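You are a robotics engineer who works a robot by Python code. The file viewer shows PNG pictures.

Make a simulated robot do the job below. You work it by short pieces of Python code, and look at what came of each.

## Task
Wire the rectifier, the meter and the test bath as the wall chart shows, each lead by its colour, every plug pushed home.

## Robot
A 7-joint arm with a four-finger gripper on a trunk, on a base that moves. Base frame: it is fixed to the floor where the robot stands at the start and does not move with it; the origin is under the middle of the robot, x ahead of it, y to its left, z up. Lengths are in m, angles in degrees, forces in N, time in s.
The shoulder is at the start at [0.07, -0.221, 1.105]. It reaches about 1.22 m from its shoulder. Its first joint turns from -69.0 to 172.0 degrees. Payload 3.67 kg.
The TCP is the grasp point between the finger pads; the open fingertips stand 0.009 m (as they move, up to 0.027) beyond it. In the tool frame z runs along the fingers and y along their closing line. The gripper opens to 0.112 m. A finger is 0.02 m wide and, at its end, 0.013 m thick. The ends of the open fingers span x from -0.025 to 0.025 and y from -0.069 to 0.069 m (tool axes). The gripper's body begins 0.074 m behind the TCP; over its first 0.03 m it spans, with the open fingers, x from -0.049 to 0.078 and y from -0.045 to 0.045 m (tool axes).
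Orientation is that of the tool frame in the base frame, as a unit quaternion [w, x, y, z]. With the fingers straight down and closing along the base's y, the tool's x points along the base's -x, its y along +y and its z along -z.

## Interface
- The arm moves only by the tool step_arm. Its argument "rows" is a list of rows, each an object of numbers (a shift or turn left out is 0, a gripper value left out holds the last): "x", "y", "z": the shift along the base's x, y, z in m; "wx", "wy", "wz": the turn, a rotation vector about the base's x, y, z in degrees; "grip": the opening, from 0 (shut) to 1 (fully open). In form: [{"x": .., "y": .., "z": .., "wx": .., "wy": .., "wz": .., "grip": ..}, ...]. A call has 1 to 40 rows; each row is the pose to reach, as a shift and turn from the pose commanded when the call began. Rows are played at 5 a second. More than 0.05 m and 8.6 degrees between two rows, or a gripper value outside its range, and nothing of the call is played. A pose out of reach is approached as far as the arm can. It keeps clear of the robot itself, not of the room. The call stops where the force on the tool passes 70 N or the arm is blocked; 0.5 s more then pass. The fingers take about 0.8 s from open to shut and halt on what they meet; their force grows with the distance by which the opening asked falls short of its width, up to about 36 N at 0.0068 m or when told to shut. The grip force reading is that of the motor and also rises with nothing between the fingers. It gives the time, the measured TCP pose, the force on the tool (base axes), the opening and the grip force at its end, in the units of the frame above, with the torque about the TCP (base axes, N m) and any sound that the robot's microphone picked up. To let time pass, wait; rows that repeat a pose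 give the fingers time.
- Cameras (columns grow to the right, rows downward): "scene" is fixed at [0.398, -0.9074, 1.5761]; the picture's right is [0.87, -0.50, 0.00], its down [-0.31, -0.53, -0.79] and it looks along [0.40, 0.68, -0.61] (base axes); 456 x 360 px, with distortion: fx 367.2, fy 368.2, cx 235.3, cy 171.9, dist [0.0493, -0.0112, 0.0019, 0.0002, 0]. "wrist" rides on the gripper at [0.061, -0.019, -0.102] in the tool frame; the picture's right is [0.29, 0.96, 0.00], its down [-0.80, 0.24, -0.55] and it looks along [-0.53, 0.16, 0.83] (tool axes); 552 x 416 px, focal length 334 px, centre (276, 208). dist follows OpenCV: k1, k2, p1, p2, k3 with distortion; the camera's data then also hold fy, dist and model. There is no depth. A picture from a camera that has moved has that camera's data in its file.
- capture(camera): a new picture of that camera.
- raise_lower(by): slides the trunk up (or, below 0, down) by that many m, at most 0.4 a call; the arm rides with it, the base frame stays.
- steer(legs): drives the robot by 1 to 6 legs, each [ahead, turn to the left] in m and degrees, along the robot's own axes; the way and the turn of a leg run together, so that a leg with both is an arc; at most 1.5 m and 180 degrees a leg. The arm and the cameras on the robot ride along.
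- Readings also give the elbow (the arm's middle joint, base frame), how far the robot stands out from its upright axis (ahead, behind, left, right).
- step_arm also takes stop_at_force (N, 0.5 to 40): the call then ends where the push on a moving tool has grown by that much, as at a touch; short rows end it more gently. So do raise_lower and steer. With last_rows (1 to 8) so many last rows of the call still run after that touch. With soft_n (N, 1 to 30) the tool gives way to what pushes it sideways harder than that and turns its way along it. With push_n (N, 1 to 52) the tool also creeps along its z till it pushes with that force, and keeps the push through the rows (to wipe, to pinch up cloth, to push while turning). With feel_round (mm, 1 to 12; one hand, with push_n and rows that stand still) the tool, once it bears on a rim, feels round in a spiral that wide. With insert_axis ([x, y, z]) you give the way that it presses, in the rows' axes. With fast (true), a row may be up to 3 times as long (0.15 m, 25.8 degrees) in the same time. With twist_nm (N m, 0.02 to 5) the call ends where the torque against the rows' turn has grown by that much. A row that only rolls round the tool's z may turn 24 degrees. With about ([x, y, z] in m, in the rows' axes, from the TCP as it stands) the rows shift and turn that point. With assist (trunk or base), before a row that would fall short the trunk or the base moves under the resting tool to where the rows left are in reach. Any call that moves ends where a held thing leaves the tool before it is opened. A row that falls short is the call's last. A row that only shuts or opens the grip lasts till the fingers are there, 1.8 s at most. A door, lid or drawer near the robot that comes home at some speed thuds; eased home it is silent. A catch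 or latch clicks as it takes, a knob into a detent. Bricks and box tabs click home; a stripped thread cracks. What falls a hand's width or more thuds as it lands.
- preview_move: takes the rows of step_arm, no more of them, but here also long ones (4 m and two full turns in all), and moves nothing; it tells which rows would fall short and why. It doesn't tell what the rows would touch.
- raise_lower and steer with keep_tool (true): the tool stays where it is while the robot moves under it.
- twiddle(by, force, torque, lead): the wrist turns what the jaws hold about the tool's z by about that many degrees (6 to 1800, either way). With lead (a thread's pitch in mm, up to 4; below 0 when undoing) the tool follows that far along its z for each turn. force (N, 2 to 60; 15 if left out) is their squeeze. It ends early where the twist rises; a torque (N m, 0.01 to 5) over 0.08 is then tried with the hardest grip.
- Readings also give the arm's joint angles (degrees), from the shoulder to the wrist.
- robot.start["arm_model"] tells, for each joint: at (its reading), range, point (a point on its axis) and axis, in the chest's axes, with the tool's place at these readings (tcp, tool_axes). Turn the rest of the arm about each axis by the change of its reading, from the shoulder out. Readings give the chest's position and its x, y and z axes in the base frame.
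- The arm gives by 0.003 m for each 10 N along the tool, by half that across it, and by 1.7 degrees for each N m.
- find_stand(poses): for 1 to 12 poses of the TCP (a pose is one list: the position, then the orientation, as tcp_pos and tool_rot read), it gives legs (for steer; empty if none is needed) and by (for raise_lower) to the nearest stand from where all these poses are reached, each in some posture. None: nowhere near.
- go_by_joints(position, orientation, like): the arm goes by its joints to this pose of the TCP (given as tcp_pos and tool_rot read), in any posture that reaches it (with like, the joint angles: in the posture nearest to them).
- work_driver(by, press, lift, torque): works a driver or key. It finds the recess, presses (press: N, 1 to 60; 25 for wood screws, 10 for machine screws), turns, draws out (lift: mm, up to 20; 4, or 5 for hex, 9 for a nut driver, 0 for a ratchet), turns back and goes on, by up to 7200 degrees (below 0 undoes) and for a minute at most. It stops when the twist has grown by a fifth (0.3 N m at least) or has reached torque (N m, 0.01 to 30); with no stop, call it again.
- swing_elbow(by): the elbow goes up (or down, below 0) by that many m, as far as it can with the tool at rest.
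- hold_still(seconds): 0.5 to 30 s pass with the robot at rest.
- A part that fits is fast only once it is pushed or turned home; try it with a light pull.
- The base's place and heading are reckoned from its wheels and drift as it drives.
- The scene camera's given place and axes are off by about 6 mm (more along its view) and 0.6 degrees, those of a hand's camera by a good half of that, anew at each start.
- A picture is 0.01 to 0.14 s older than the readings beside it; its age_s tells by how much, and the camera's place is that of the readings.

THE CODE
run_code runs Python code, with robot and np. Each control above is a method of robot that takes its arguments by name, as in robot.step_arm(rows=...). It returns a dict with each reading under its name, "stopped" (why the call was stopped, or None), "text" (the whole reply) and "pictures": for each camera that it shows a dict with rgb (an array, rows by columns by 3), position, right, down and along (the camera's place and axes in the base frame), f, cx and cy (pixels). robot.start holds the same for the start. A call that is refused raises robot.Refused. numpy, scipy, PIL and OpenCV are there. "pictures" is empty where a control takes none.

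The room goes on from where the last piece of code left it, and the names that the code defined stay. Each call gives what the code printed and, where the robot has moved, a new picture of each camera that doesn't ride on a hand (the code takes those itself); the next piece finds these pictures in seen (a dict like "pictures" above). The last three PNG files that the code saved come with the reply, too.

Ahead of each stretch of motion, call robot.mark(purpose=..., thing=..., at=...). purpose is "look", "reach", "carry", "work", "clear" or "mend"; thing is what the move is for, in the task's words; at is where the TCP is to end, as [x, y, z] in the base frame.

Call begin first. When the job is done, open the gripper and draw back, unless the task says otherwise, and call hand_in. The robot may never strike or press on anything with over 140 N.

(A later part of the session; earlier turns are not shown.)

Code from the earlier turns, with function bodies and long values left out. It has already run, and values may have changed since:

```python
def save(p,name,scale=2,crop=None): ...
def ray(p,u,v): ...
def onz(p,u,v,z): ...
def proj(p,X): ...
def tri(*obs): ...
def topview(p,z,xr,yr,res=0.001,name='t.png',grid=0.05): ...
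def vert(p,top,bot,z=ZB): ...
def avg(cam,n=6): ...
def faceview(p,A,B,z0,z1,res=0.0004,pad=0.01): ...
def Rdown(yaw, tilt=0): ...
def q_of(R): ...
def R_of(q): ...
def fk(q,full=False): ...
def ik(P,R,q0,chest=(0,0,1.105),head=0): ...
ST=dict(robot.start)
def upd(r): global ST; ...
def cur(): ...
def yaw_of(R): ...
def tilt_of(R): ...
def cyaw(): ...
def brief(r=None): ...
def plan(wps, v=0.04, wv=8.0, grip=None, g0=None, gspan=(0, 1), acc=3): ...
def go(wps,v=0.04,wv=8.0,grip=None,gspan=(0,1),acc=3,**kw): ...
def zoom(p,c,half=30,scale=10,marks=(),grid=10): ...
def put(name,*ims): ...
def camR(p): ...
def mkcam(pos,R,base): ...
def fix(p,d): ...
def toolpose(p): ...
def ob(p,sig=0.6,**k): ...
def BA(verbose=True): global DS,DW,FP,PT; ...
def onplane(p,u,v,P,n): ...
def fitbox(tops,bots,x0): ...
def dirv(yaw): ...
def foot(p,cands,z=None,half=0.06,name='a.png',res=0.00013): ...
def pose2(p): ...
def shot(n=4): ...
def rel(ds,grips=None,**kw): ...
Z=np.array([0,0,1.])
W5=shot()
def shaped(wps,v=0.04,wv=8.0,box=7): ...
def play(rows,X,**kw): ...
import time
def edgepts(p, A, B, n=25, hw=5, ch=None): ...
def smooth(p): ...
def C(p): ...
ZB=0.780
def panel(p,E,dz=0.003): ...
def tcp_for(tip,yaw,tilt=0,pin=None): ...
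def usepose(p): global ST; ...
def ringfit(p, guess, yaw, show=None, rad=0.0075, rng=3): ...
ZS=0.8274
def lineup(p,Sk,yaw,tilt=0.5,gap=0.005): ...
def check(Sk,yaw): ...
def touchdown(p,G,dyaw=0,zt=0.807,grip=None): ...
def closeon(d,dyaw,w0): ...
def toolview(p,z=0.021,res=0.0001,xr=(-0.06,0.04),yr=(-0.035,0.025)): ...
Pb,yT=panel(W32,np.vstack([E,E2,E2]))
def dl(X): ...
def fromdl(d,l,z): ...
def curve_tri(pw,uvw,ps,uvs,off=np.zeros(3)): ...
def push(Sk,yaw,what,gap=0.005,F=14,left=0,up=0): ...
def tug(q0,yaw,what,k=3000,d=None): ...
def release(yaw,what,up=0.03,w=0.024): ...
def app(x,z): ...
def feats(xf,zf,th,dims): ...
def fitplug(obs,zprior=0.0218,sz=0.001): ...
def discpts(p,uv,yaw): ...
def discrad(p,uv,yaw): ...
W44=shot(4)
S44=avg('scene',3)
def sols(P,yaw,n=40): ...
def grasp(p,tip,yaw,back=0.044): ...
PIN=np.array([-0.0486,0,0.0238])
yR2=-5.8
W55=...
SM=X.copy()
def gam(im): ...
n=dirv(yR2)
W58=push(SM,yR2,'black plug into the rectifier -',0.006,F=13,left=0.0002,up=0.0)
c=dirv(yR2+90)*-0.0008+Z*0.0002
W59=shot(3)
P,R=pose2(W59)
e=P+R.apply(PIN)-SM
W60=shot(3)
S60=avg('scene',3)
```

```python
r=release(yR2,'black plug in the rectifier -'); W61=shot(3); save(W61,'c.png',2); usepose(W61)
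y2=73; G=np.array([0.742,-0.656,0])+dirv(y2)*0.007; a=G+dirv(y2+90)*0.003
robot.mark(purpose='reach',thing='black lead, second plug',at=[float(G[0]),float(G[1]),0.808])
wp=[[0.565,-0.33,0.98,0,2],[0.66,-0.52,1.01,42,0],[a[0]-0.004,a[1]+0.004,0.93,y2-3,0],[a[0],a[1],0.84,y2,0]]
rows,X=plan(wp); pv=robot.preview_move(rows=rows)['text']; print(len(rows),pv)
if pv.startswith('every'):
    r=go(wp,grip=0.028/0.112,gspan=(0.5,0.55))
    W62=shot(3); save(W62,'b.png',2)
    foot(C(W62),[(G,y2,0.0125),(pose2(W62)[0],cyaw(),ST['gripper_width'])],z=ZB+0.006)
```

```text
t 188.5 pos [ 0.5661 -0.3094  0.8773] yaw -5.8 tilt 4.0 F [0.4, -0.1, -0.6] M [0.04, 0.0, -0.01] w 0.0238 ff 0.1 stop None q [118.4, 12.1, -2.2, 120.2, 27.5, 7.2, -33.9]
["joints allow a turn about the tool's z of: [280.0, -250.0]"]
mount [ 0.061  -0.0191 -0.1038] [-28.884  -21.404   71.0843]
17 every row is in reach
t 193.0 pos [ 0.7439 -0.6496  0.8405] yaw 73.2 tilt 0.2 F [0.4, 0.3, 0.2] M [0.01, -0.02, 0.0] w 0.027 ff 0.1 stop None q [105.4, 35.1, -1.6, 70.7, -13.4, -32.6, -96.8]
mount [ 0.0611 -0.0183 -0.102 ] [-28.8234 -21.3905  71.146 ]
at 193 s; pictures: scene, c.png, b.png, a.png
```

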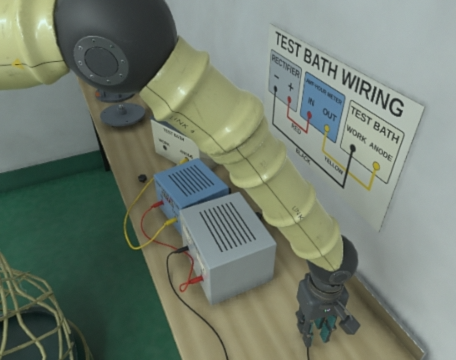

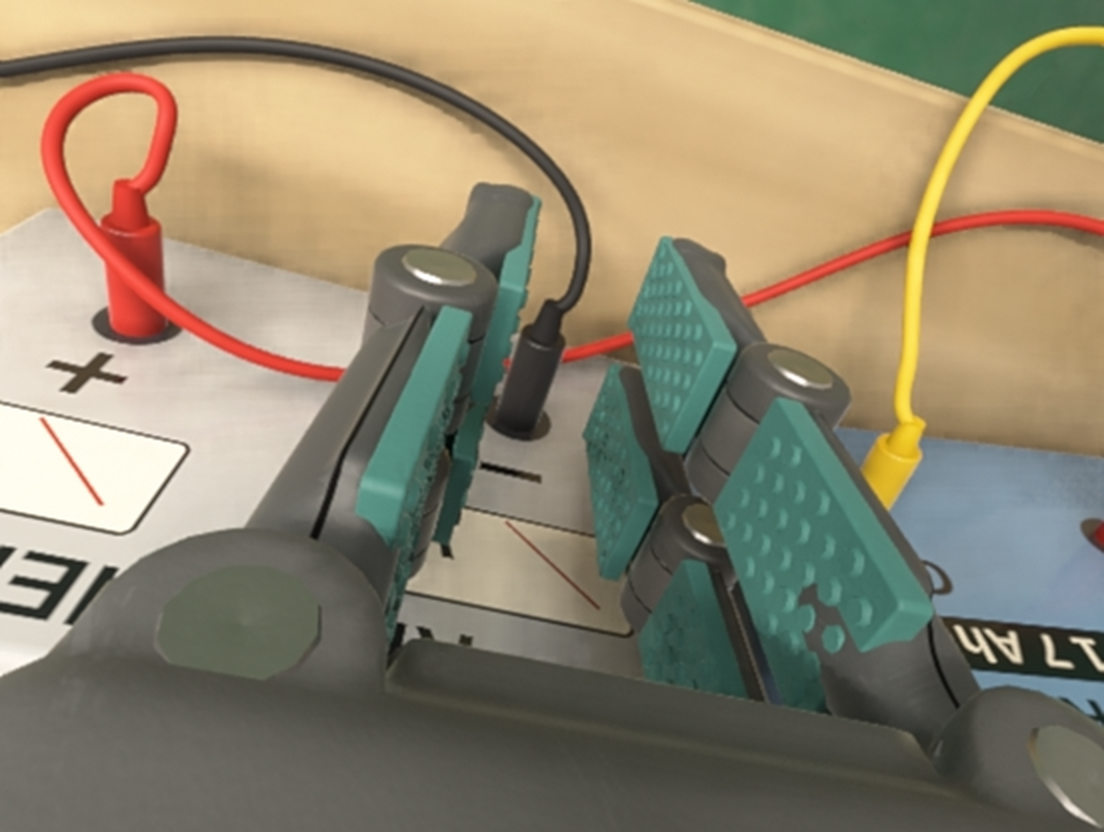

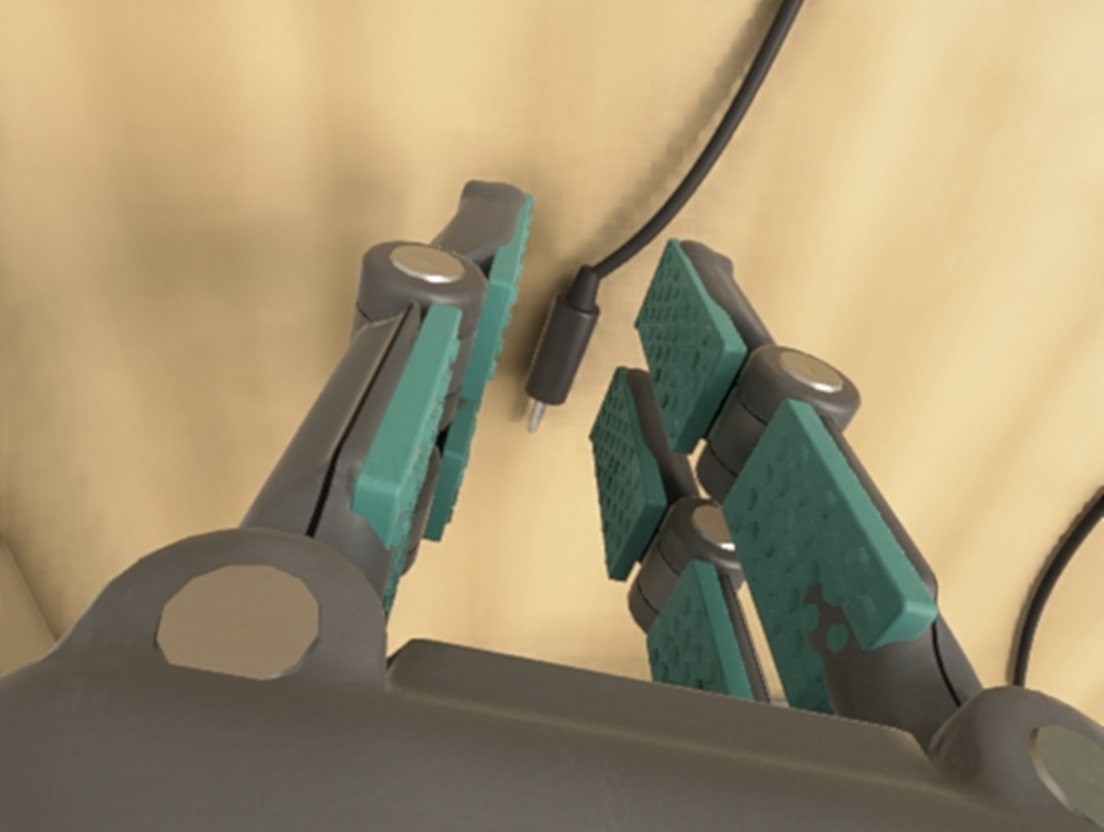

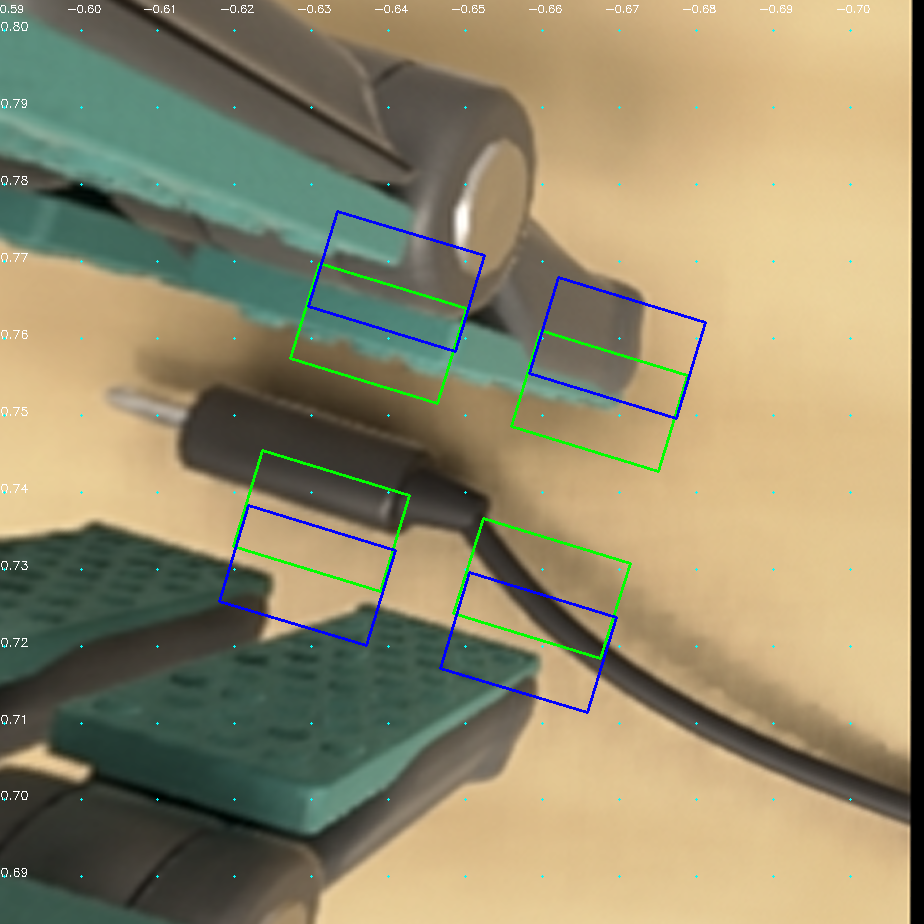

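```python
def grasp(p,tip,yaw,back=0.044,side=0.0):
    G=np.array([tip[0],tip[1],0])-dirv(yaw)*back; w0=ST['gripper_width']; L=G+dirv(yaw+90)*side
    r=touchdown(p,L,0)
    q=shot(2); P2,R2=pose2(q); d=G-(L+P2)/2; d[2]=0; dy=(yaw-yaw_of(R2)+180)%360-180; print(P2,d,dy)
    if not(r['stopped'] and P2[2]<0.8095): put('a.png',toolview(q)); return None
    rows=[dict(x=float(d[0]*k),y=float(d[1]*k),z=0.001,wz=float(dy*k),grip=float(w/0.112)) for k,w in ((0.5,(w0+.017)/2),(1,0.017),(1,0),(1,0))]
    r=upd(robot.step_arm(rows=rows)); brief(r)
    q2=shot(3); put('a.png',toolview(W5),gam(toolview(q2)),gam(toolview(q))); return q2
W63=grasp(W62,(0.7528,-0.6033),72.6,0.046,0.004)
```

```text
t 195.8 pos [ 0.7342 -0.6453  0.8072] yaw 73.0 tilt 0.2 F [-0.4, -0.4, 0.2] M [0.01, 0.01, -0.01] w 0.027 ff 0.0 stop stopped in row 11: the force on the tool changed by as much as was asked; the commanded pose now lies on the row's line, as far along as the tool got q [102.4, 35.3, -0.3, 70.3, -13.4, -30.5, -96.8]
mount [ 0.0621 -0.0183 -0.103 ] [-28.8326 -21.4477  70.9478]
[ 0.7341 -0.6457  0.8071] [ 0.0044 -0.0013  0.    ] -0.4311158852563324
t 197.2 pos [ 0.7376 -0.6466  0.8071] yaw 72.6 tilt -0.0 F [0.2, 0.1, -0.9] M [0.03, -0.03, 0.01] w 0.0124 ff 36.0 stop None q [102.1, 35.2, -0.2, 69.6, -13.2, -30.6, -96.5]
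mount [ 0.0627 -0.018  -0.1031] [-28.9404 -21.5289  71.0512]
at 197 s; pictures: scene, a.png
```

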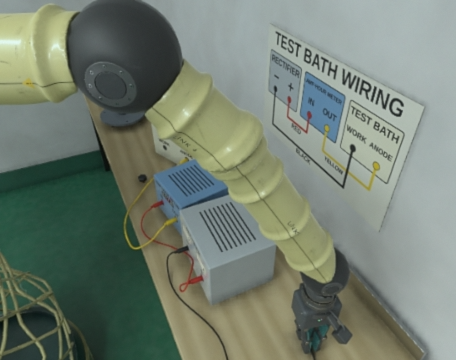

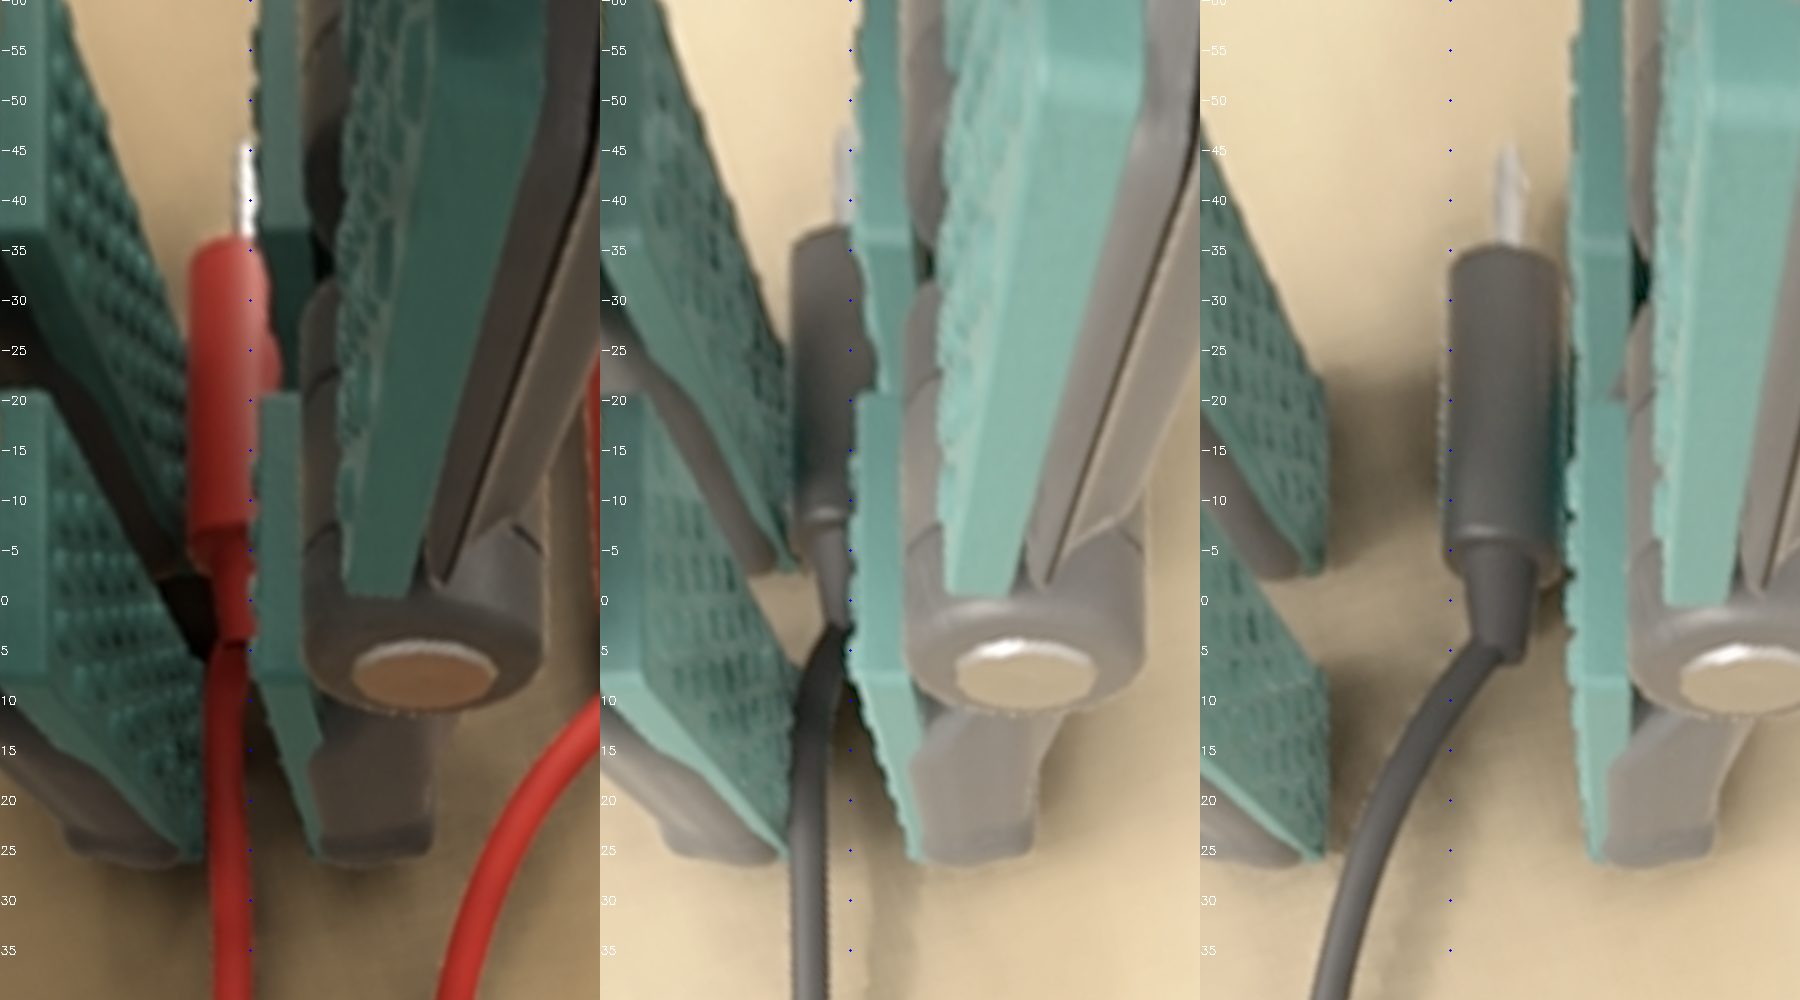

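```python
tip,pit=fitplug([-8.7,-37.6,-47.4,np.nan])
print('yellow overhang',tri((C(W44),830/2.5,103/2.5),(C(S44),70+412/6,110+868/6)))
usepose(W63)
SW=fromdl(0,0.11,ZS); print(SW)
robot.mark(purpose='carry',thing='black lead, second plug, to the test bath WORK',at=list(map(float,fromdl(0.053,0.11,0.85))))
wp=[[0.70,-0.63,0.96,62,0],[0.49,-0.52,1.12,32,0],[0.45,-0.25,0.99,15,0],[0.44,0.05,0.99,15,0],[0.49,0.20,0.97,15,0]]
rows,X=plan(wp,v=0.038); pv=robot.preview_move(rows=rows)['text']; print(len(rows),pv)
rows2,_=plan(wp+[[*fromdl(0.078,0.11,0.857),yT,1.5],[*fromdl(0.03,0.11,0.85),yT,1.5]],v=0.06); print(robot.preview_move(rows=rows2)['text'])
```

```text
front -0.0336200901909637 0.021852391347460687 pitch down -0.31615141803340685 tip [-0.0476  0.      0.0218] [ 0.1 -0.2  0.1  0.1]
yellow overhang (array([ 0.5112, -0.2052,  0.7513]), [0.0036, 0.0036])
[0.7385 0.1379 0.8274]
35 every row is in reach
every row is in reach
at 197 s; pictures: scene
```

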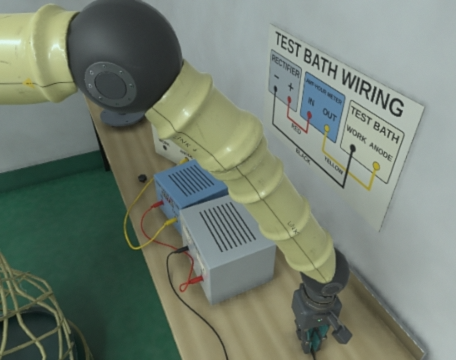

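```python
PIN=np.array([-0.0477,0,0.0217])
r=go(wp,v=0.038); time.sleep(1.0); print(r['elbow'])
W64=shot(3); S64=avg('scene',2); save(S64,'c.png',3); save(W64,'b.png',2.5)
```

```text
t 206.7 pos [0.4929 0.2012 0.9719] yaw 15.4 tilt 0.0 F [-0.1, -0.4, -1.0] M [0.0, 0.01, 0.02] w 0.0124 ff 35.8 stop None q [114.9, -10.2, 47.2, 111.4, 102.9, 38.9, -90.4]
[0.5374, -0.1059, 1.5616]
mount [ 0.0619 -0.0186 -0.1034] [-28.7584 -21.5283  71.0276]
at 208 s; pictures: scene, c.png, b.png
```

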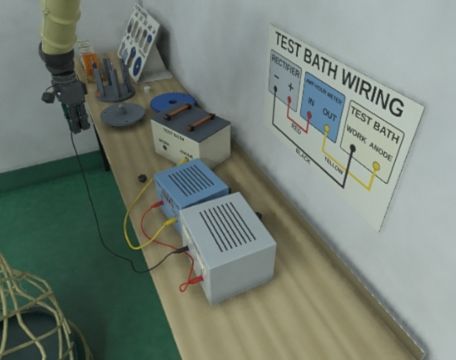

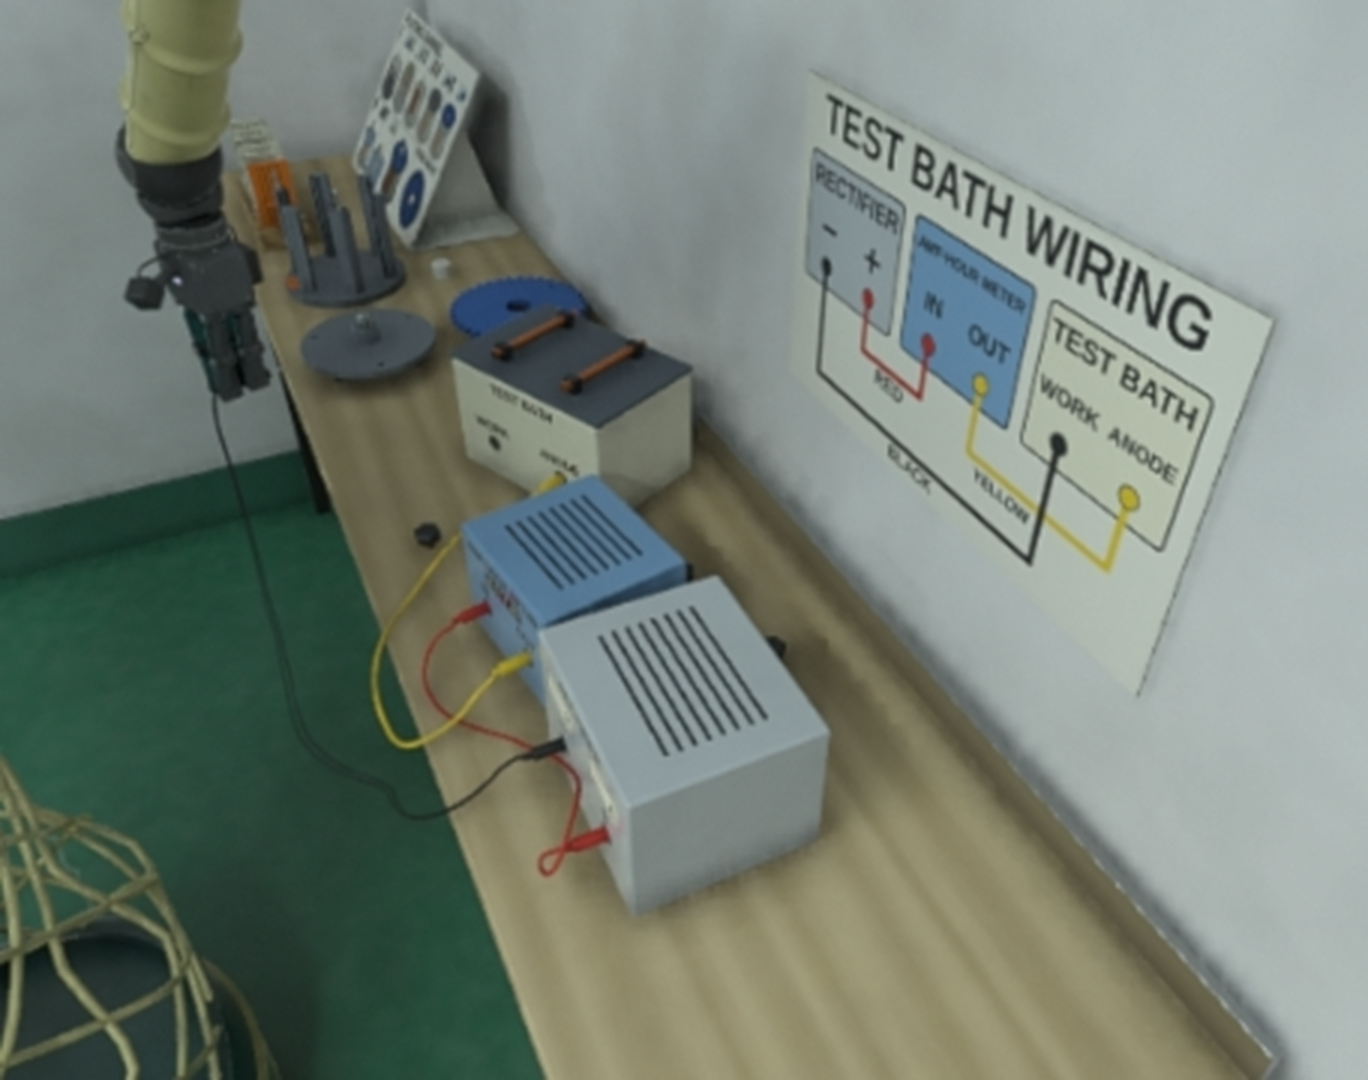

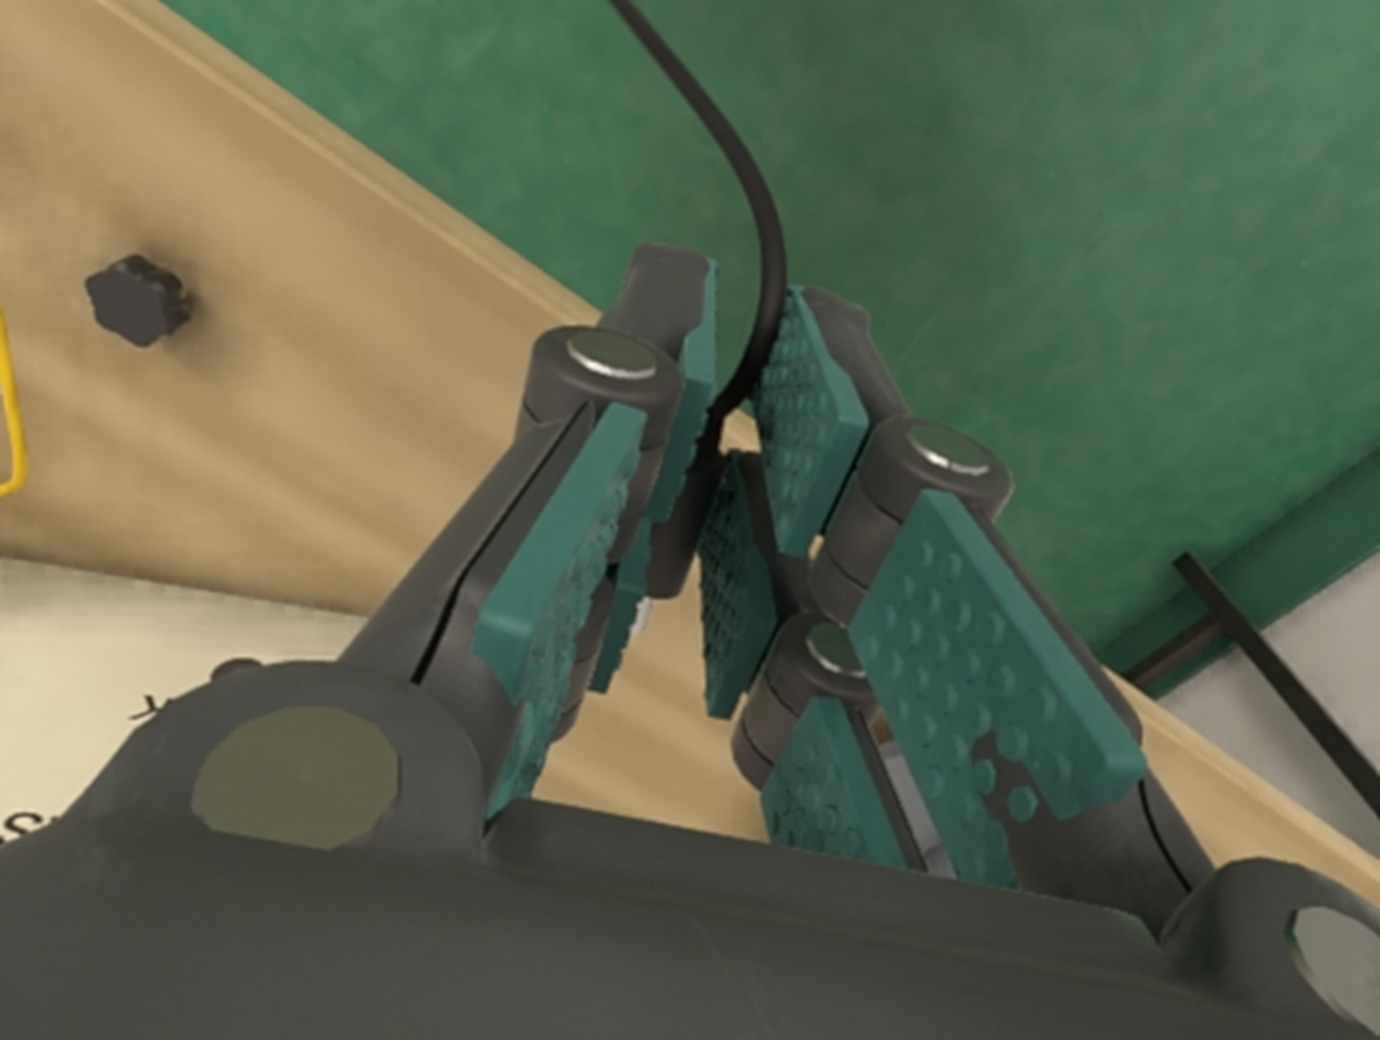

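```python
usepose(W64)
r=go([[0.585,0.195,0.885,18,1],[*fromdl(0.076,0.104,0.856),yT,1.5]],v=0.022); time.sleep(0.8)
W65=shot(4); S65=avg('scene',2); save(S65,'c.png',6,(70,110,230,270)); save(W65,'b.png',2.5)
u=ringfit(W65,proj(C(W65),SW),yT,rng=7); rad,X=discrad(W65,u,yT); print(X,dl(X))
put('a.png',gam(toolview(W63)),gam(toolview(W65)))
```

```text
t 212.2 pos [0.6694 0.1059 0.8554] yaw 19.0 tilt 1.3 F [0.3, 0.3, 0.2] M [-0.05, -0.02, 0.0] w 0.0124 ff 35.9 stop None q [101.5, -1.0, 38.5, 93.2, 102.6, 38.3, -116.4]
mount [ 0.0617 -0.0191 -0.1021] [-28.9531 -21.4127  71.0495]
ring [255.6698 284.5051] corr 0.97
63 disc [-0.1503  0.3599  9.8893] rms mm 0.053917143798425694
[0.7389 0.1383 0.8274] [-0.0004  0.1102  0.8274]
at 213 s; pictures: scene, c.png, b.png, a.png
```

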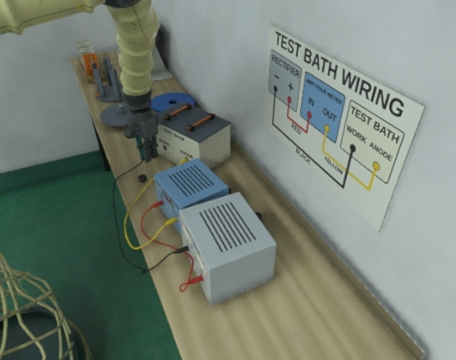

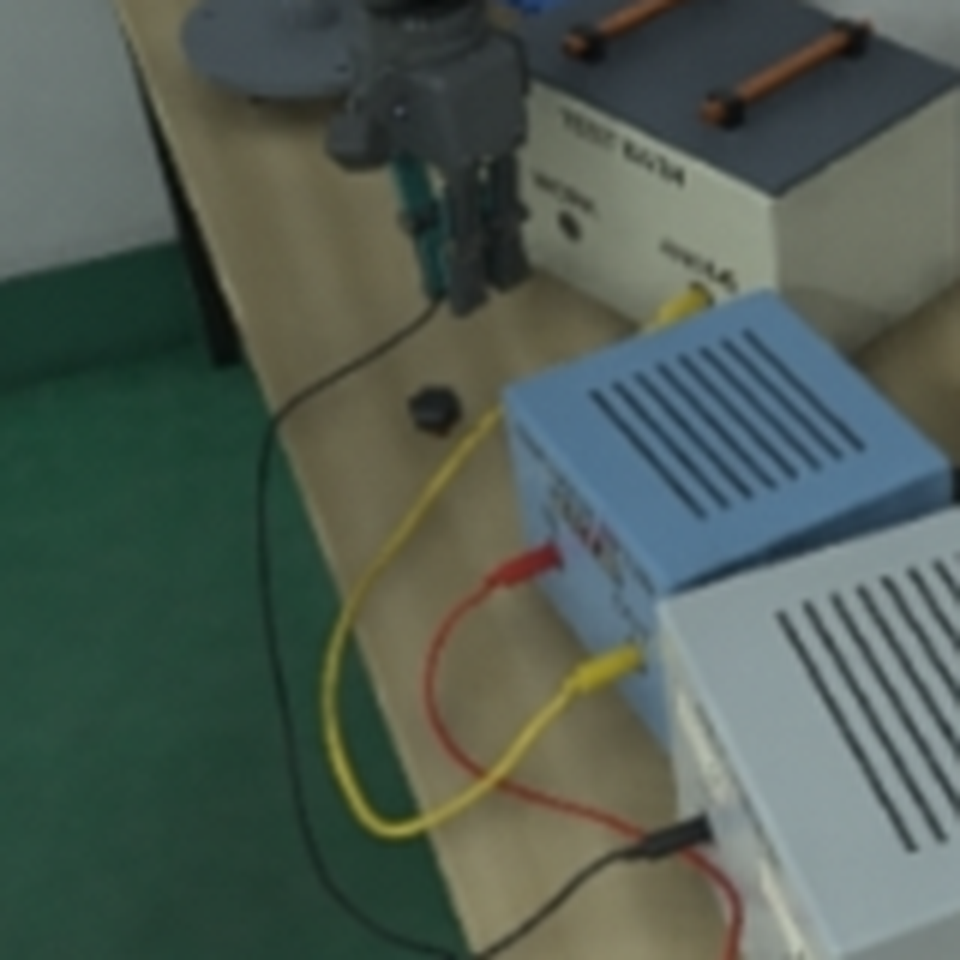

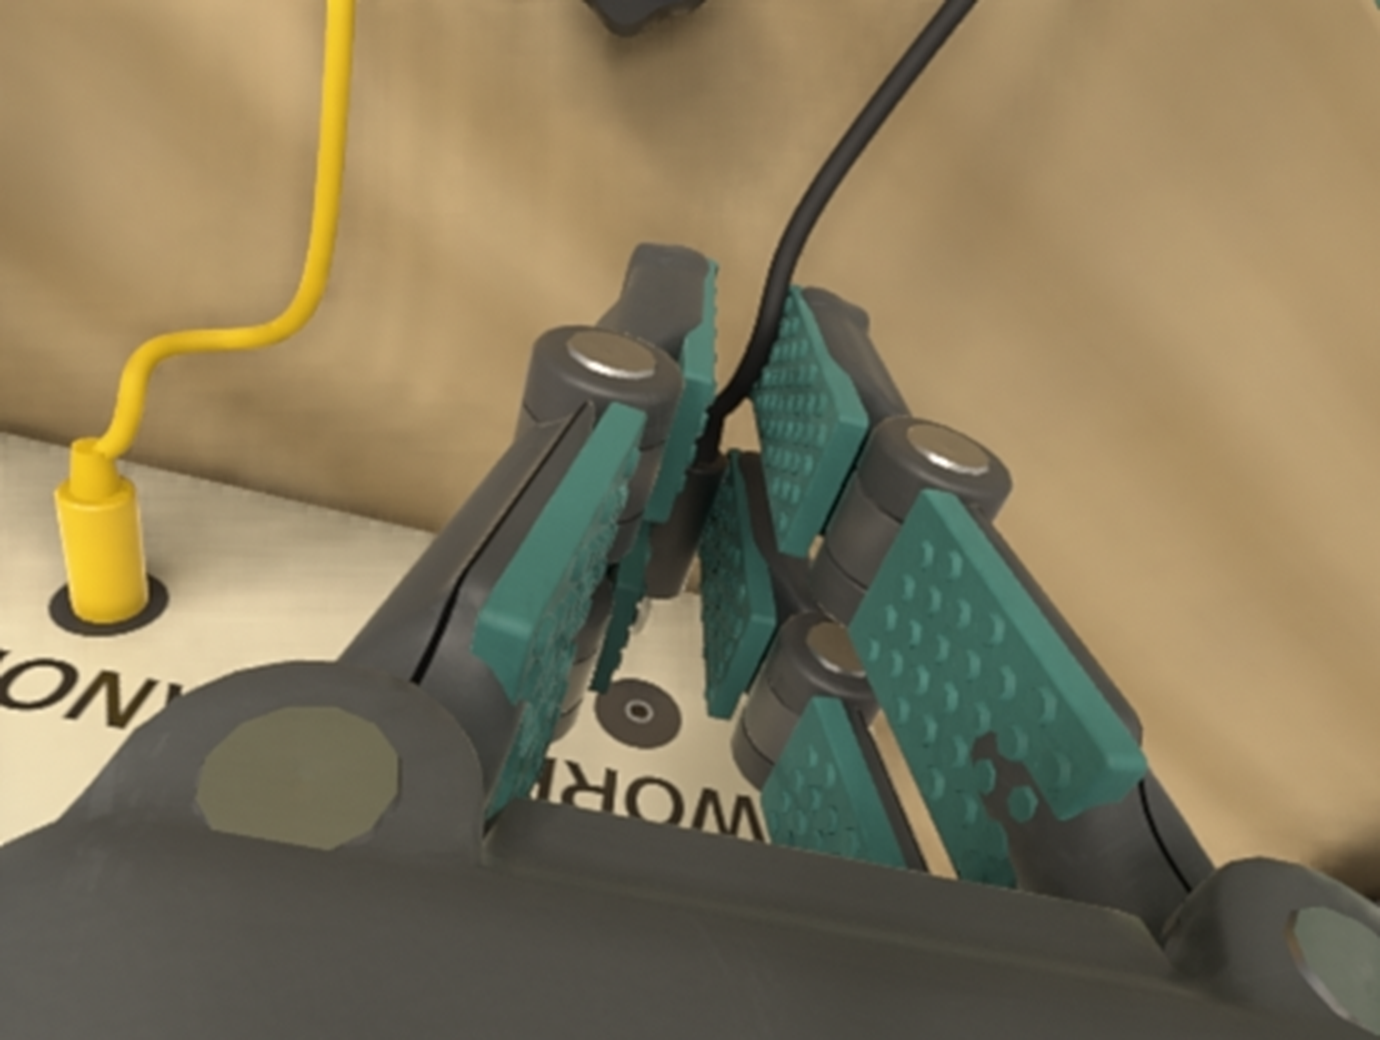

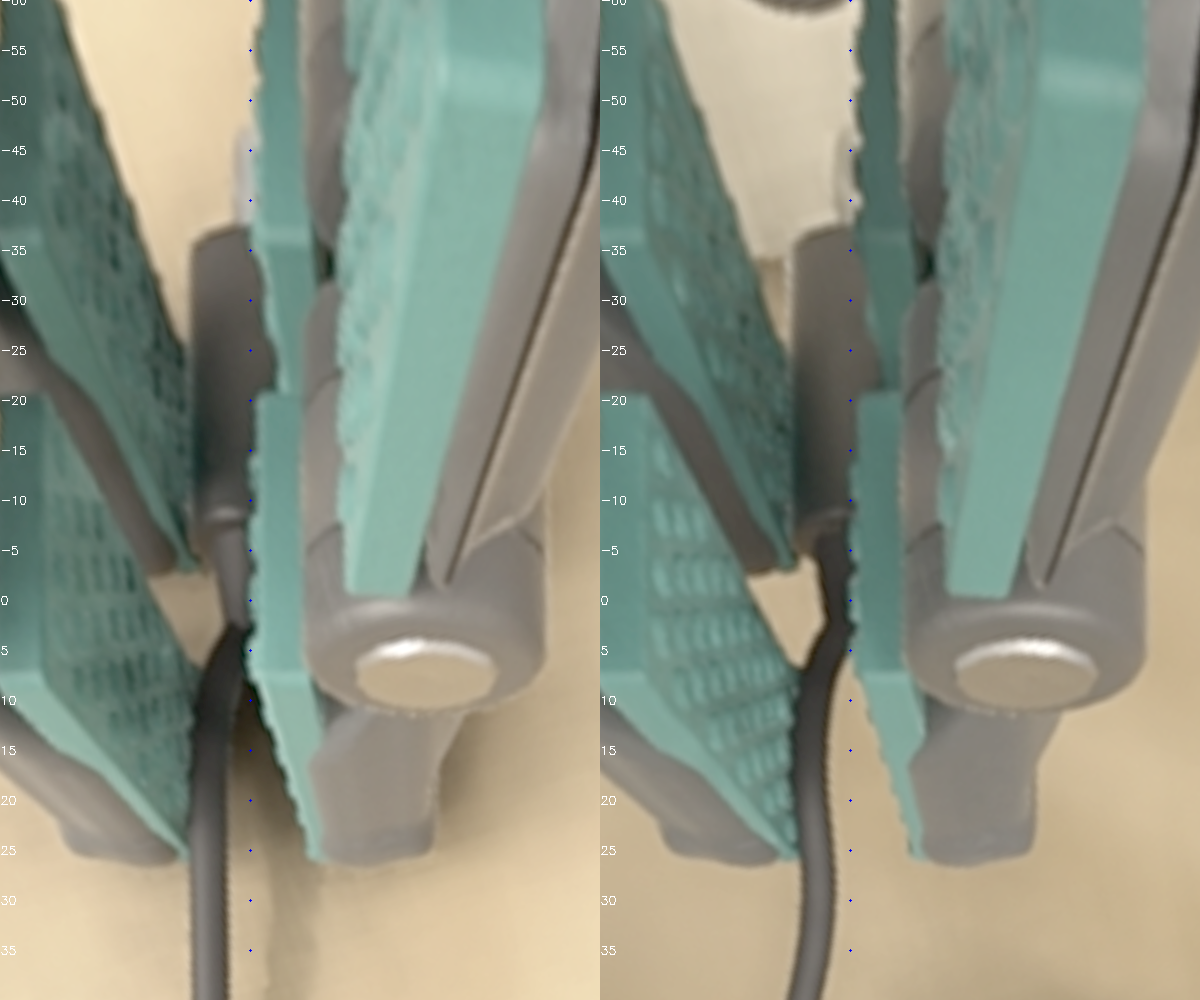

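```python
print([onz(C(W65),108.5/2.5,602/2.5,z) for z in (0.8274,0.830)])
E=edgepts(W65,(5,174),(168,212),ch=lambda im:im.mean(2)); Pb3,y_=panel(W65,E,0.0015); print(dl(Pb3),y_, onplane(C(W65),*u,Pb3-dirv(yT)*0.0012,dirv(yT)))
E=edgepts(W55,(25,177),(168,209)); Pq,y_=panel(W55,E,0.0015); print(y_, onplane(C(W55),252.14,285.2,Pq-dirv(y_)*0.0012,dirv(y_)))
SW=onz(C(W65),*u,0.828)
W66,hp=lineup(W65,SW,yT,1.5)
```

```text
[array([0.776 , 0.0341, 0.8274]), array([0.7728, 0.0348, 0.83  ])]
[-0.0012  0.0002  0.7815] 18.838250892945023 [0.7385 0.1381 0.8278]
-5.273831763612472 [ 0.6116 -0.3154  0.8282]
t 214.2 pos [0.6865 0.1212 0.8481] yaw 19.5 tilt 1.8 F [-0.1, 0.5, -0.3] M [-0.01, 0.06, 0.03] w 0.0124 ff 36.3 stop None q [99.8, -1.9, 39.4, 89.5, 103.3, 39.4, -118.7]
mount [ 0.0616 -0.0187 -0.1024] [-28.8281 -21.384   71.0672]
tip-aim [-0.0016  0.0007 -0.0005]
ring [247.392  261.9067] corr 0.49
hole in tool minus pin [-0.0063 -0.0012 -0.    ]
zoom origin 228 230 scale 16
at 214 s; pictures: scene, a.png
```

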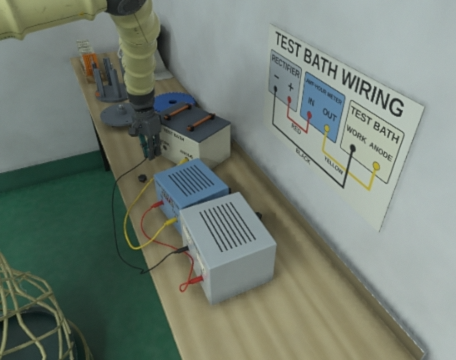

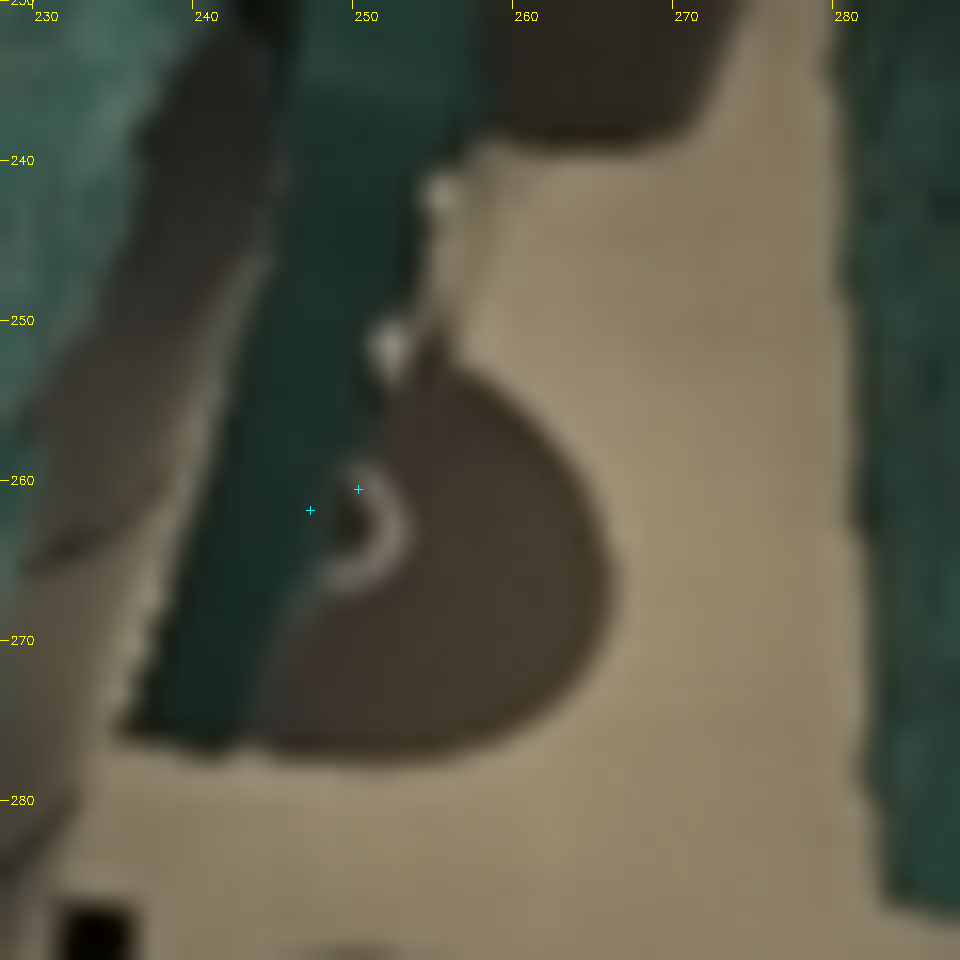

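```python
n=dirv(yT)
r=rel([n*0.004+dirv(yT+90)*-0.0009+Z*0.0007])
W67,hp=check(SW,yT)
```

```text
t 215.0 pos [0.6918 0.1214 0.8489] yaw 19.5 tilt 2.0 F [0.0, -0.3, 0.5] M [0.01, 0.04, 0.01] w 0.0124 ff 36.0 stop None q [99.6, -1.7, 39.7, 88.9, 103.7, 39.8, -119.5]
["joints allow a turn about the tool's z of: [190.0, -50.0]"]
mount [ 0.0622 -0.0194 -0.1043] [-28.8225 -21.3533  71.0764]
tip-socket along,left,up [-0.0016 -0.0007  0.0013]
ring [252.7753 253.335 ] corr 0.42
hole in tool minus pin [-0.0001 -0.0001 -0.    ]
zoom origin 228 230 scale 16
at 215 s; pictures: scene, a.png
```

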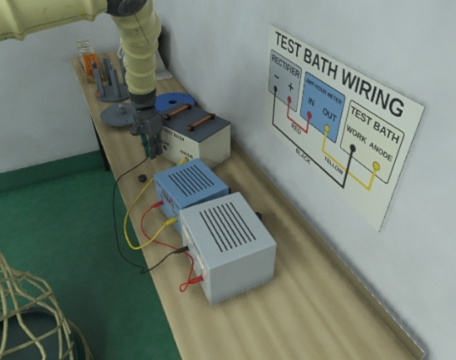

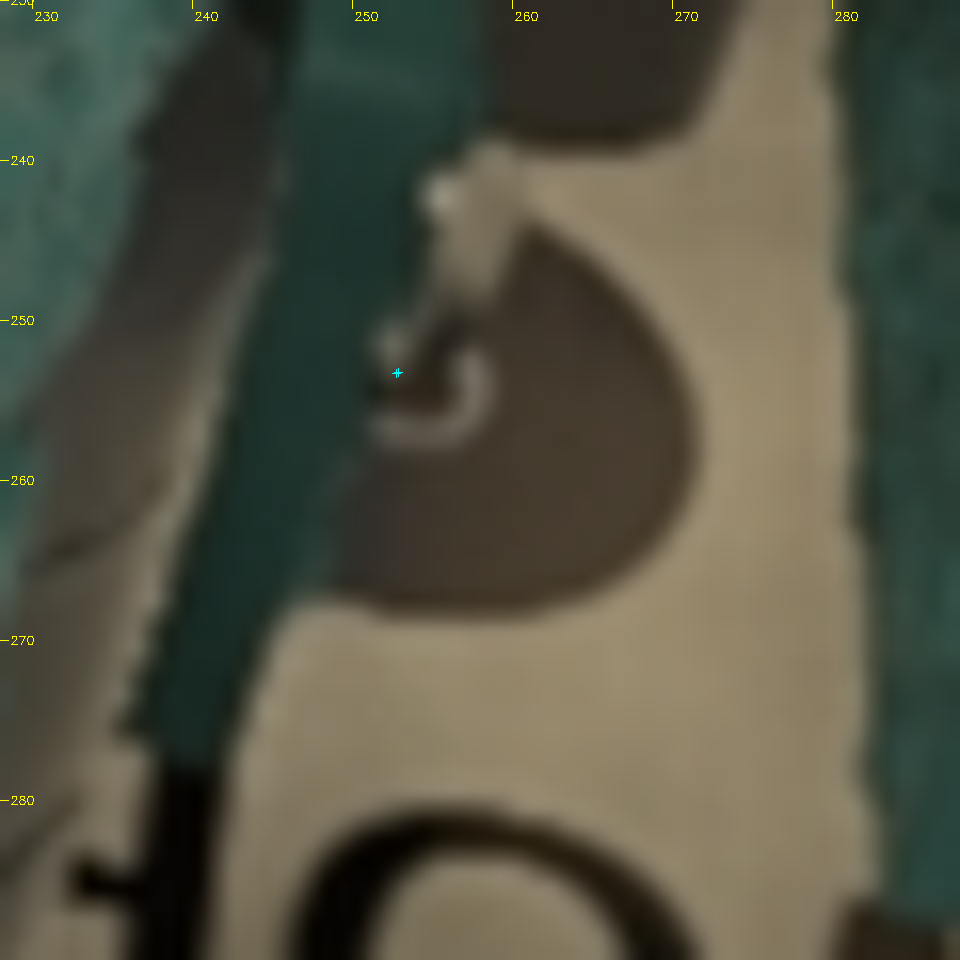

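```python
c=-Z*0.0008
robot.mark(purpose='work',thing='black plug into the test bath WORK',at=list(map(float,cur()[0]+n*0.015)))
r=rel([n*0.0006+c]+[n*d+c for d in np.arange(0.002,0.0245,0.002)],stop_at_force=17)
W68=shot(3); P,R=pose2(W68); e=P+R.apply(PIN)-SW; print(np.array([e@n,e@dirv(yT+90),e[2]]))
put('a.png',gam(zoom(W68,(262,240),30,16))); S68=avg('scene',3); save(S68,'c.png',8,(90,100,210,220))
```

```text
t 218.6 pos [0.7055 0.127  0.8483] yaw 18.9 tilt 1.1 F [0.2, -1.8, -0.5] M [-0.09, 0.06, -0.08] w 0.0124 ff 35.9 stop stopped in row 13: the force on the tool changed by as much as was asked; the commanded pose now lies on the row's line, as far along as the tool got q [98.2, -1.7, 41.1, 85.6, 105.4, 42.1, -122.2]
["joints allow a turn about the tool's z of: [190.0, -50.0]", 'heard: snap', "stopped in row 13: the force on the tool changed by as much as was asked; the commanded pose now lies on the row's line, as far along as the tool got"]
mount [ 0.0606 -0.0195 -0.1024] [-29.0077 -21.6092  71.0168]
[ 0.0141 -0.0006 -0.0006]
zoom origin 232 210 scale 16
at 219 s; pictures: scene, a.png, c.png
```

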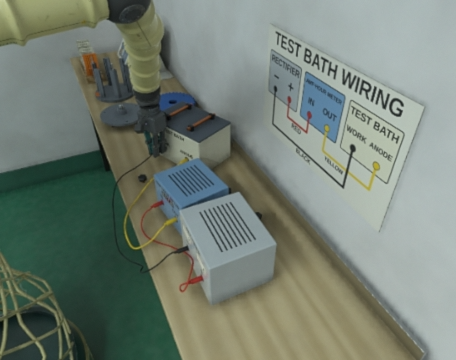

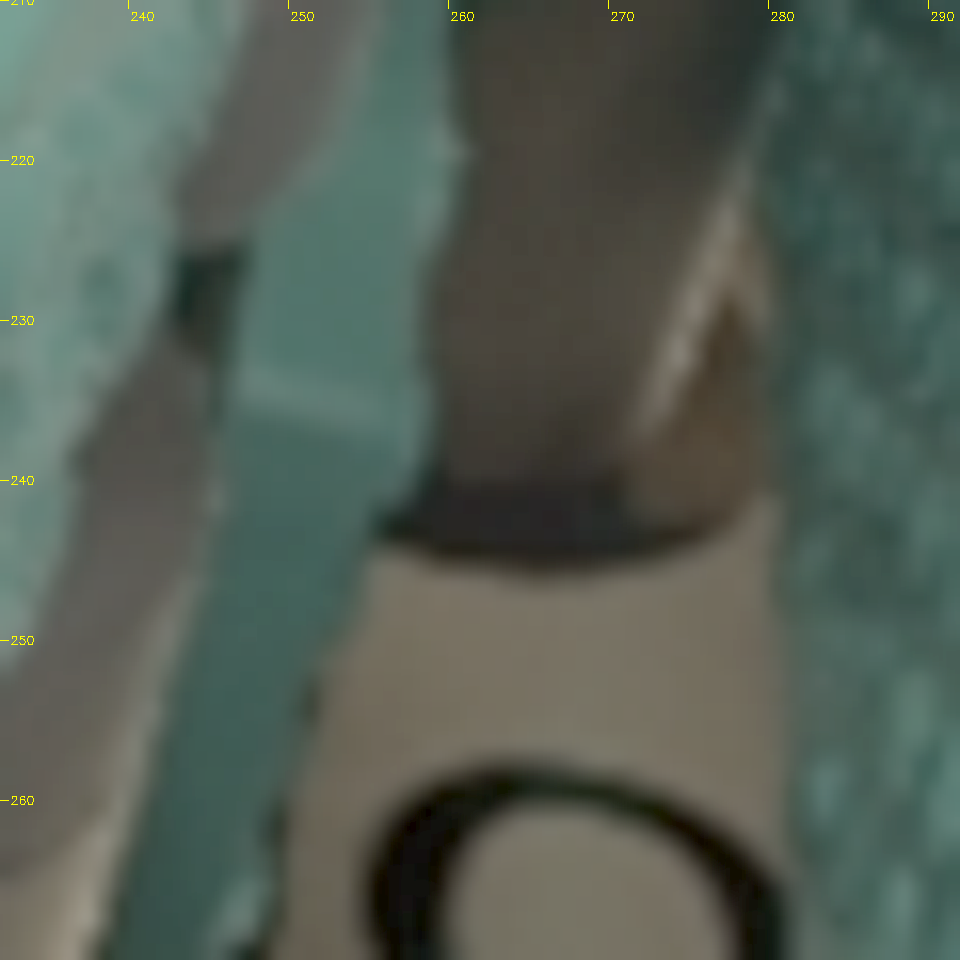

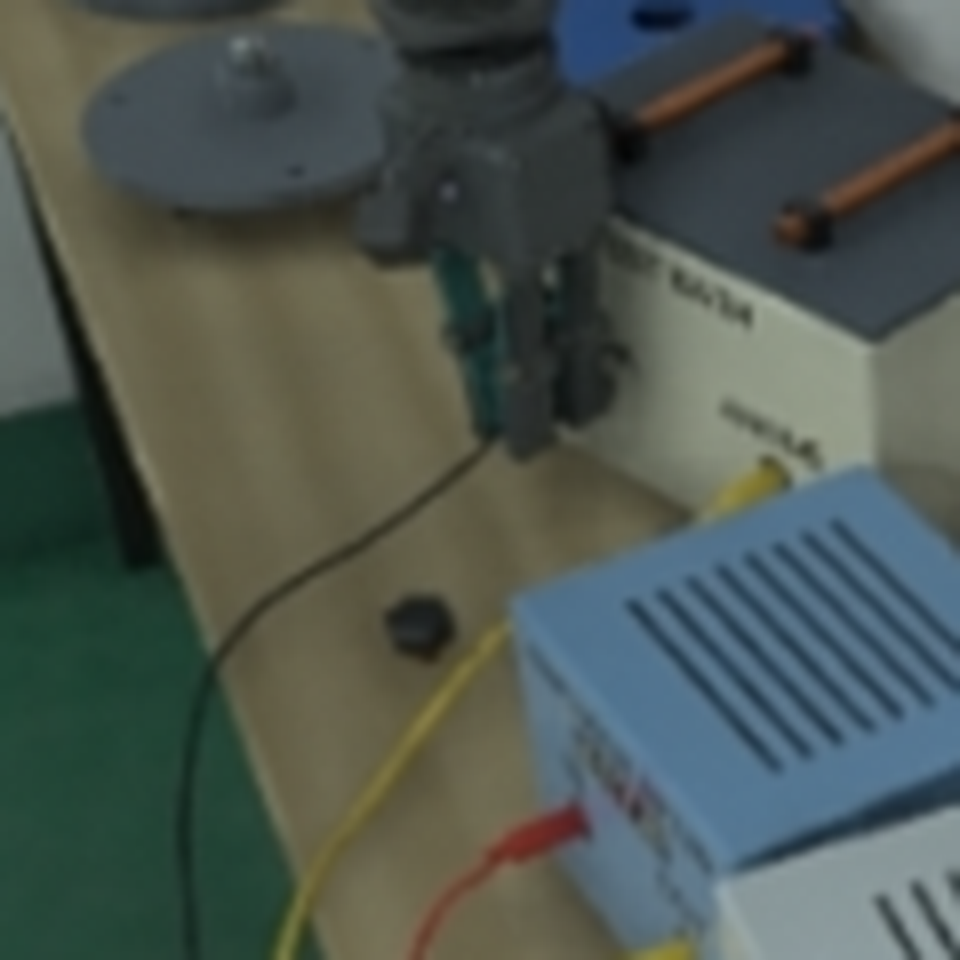

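```python
F,df=tug(W68,yT,'black plug in the test bath WORK',d=0.0011)
print(F,df)
```

```text
t 219.6 pos [0.7055 0.1267 0.8482] yaw 19.1 tilt 1.4 F [3.4, -2.4, -1.2] M [-0.08, 0.03, -0.11] w 0.0124 ff 36.0 stop None q [98.3, -1.5, 41.0, 85.9, 105.1, 41.7, -122.2]
['mean force: [3.16, -2.16, -1.64]', "joints allow a turn about the tool's z of: [190.0, -50.0]"]
mount [ 0.0612 -0.0191 -0.1029] [-28.8859 -21.4849  70.9974]
zoom origin 238 219 scale 14
zoom origin 238 219 scale 14
pull 2.2687595198873987 panel shift px 0 0.98799056
2.2687595198873987 0
at 220 s; pictures: scene, t.png
```

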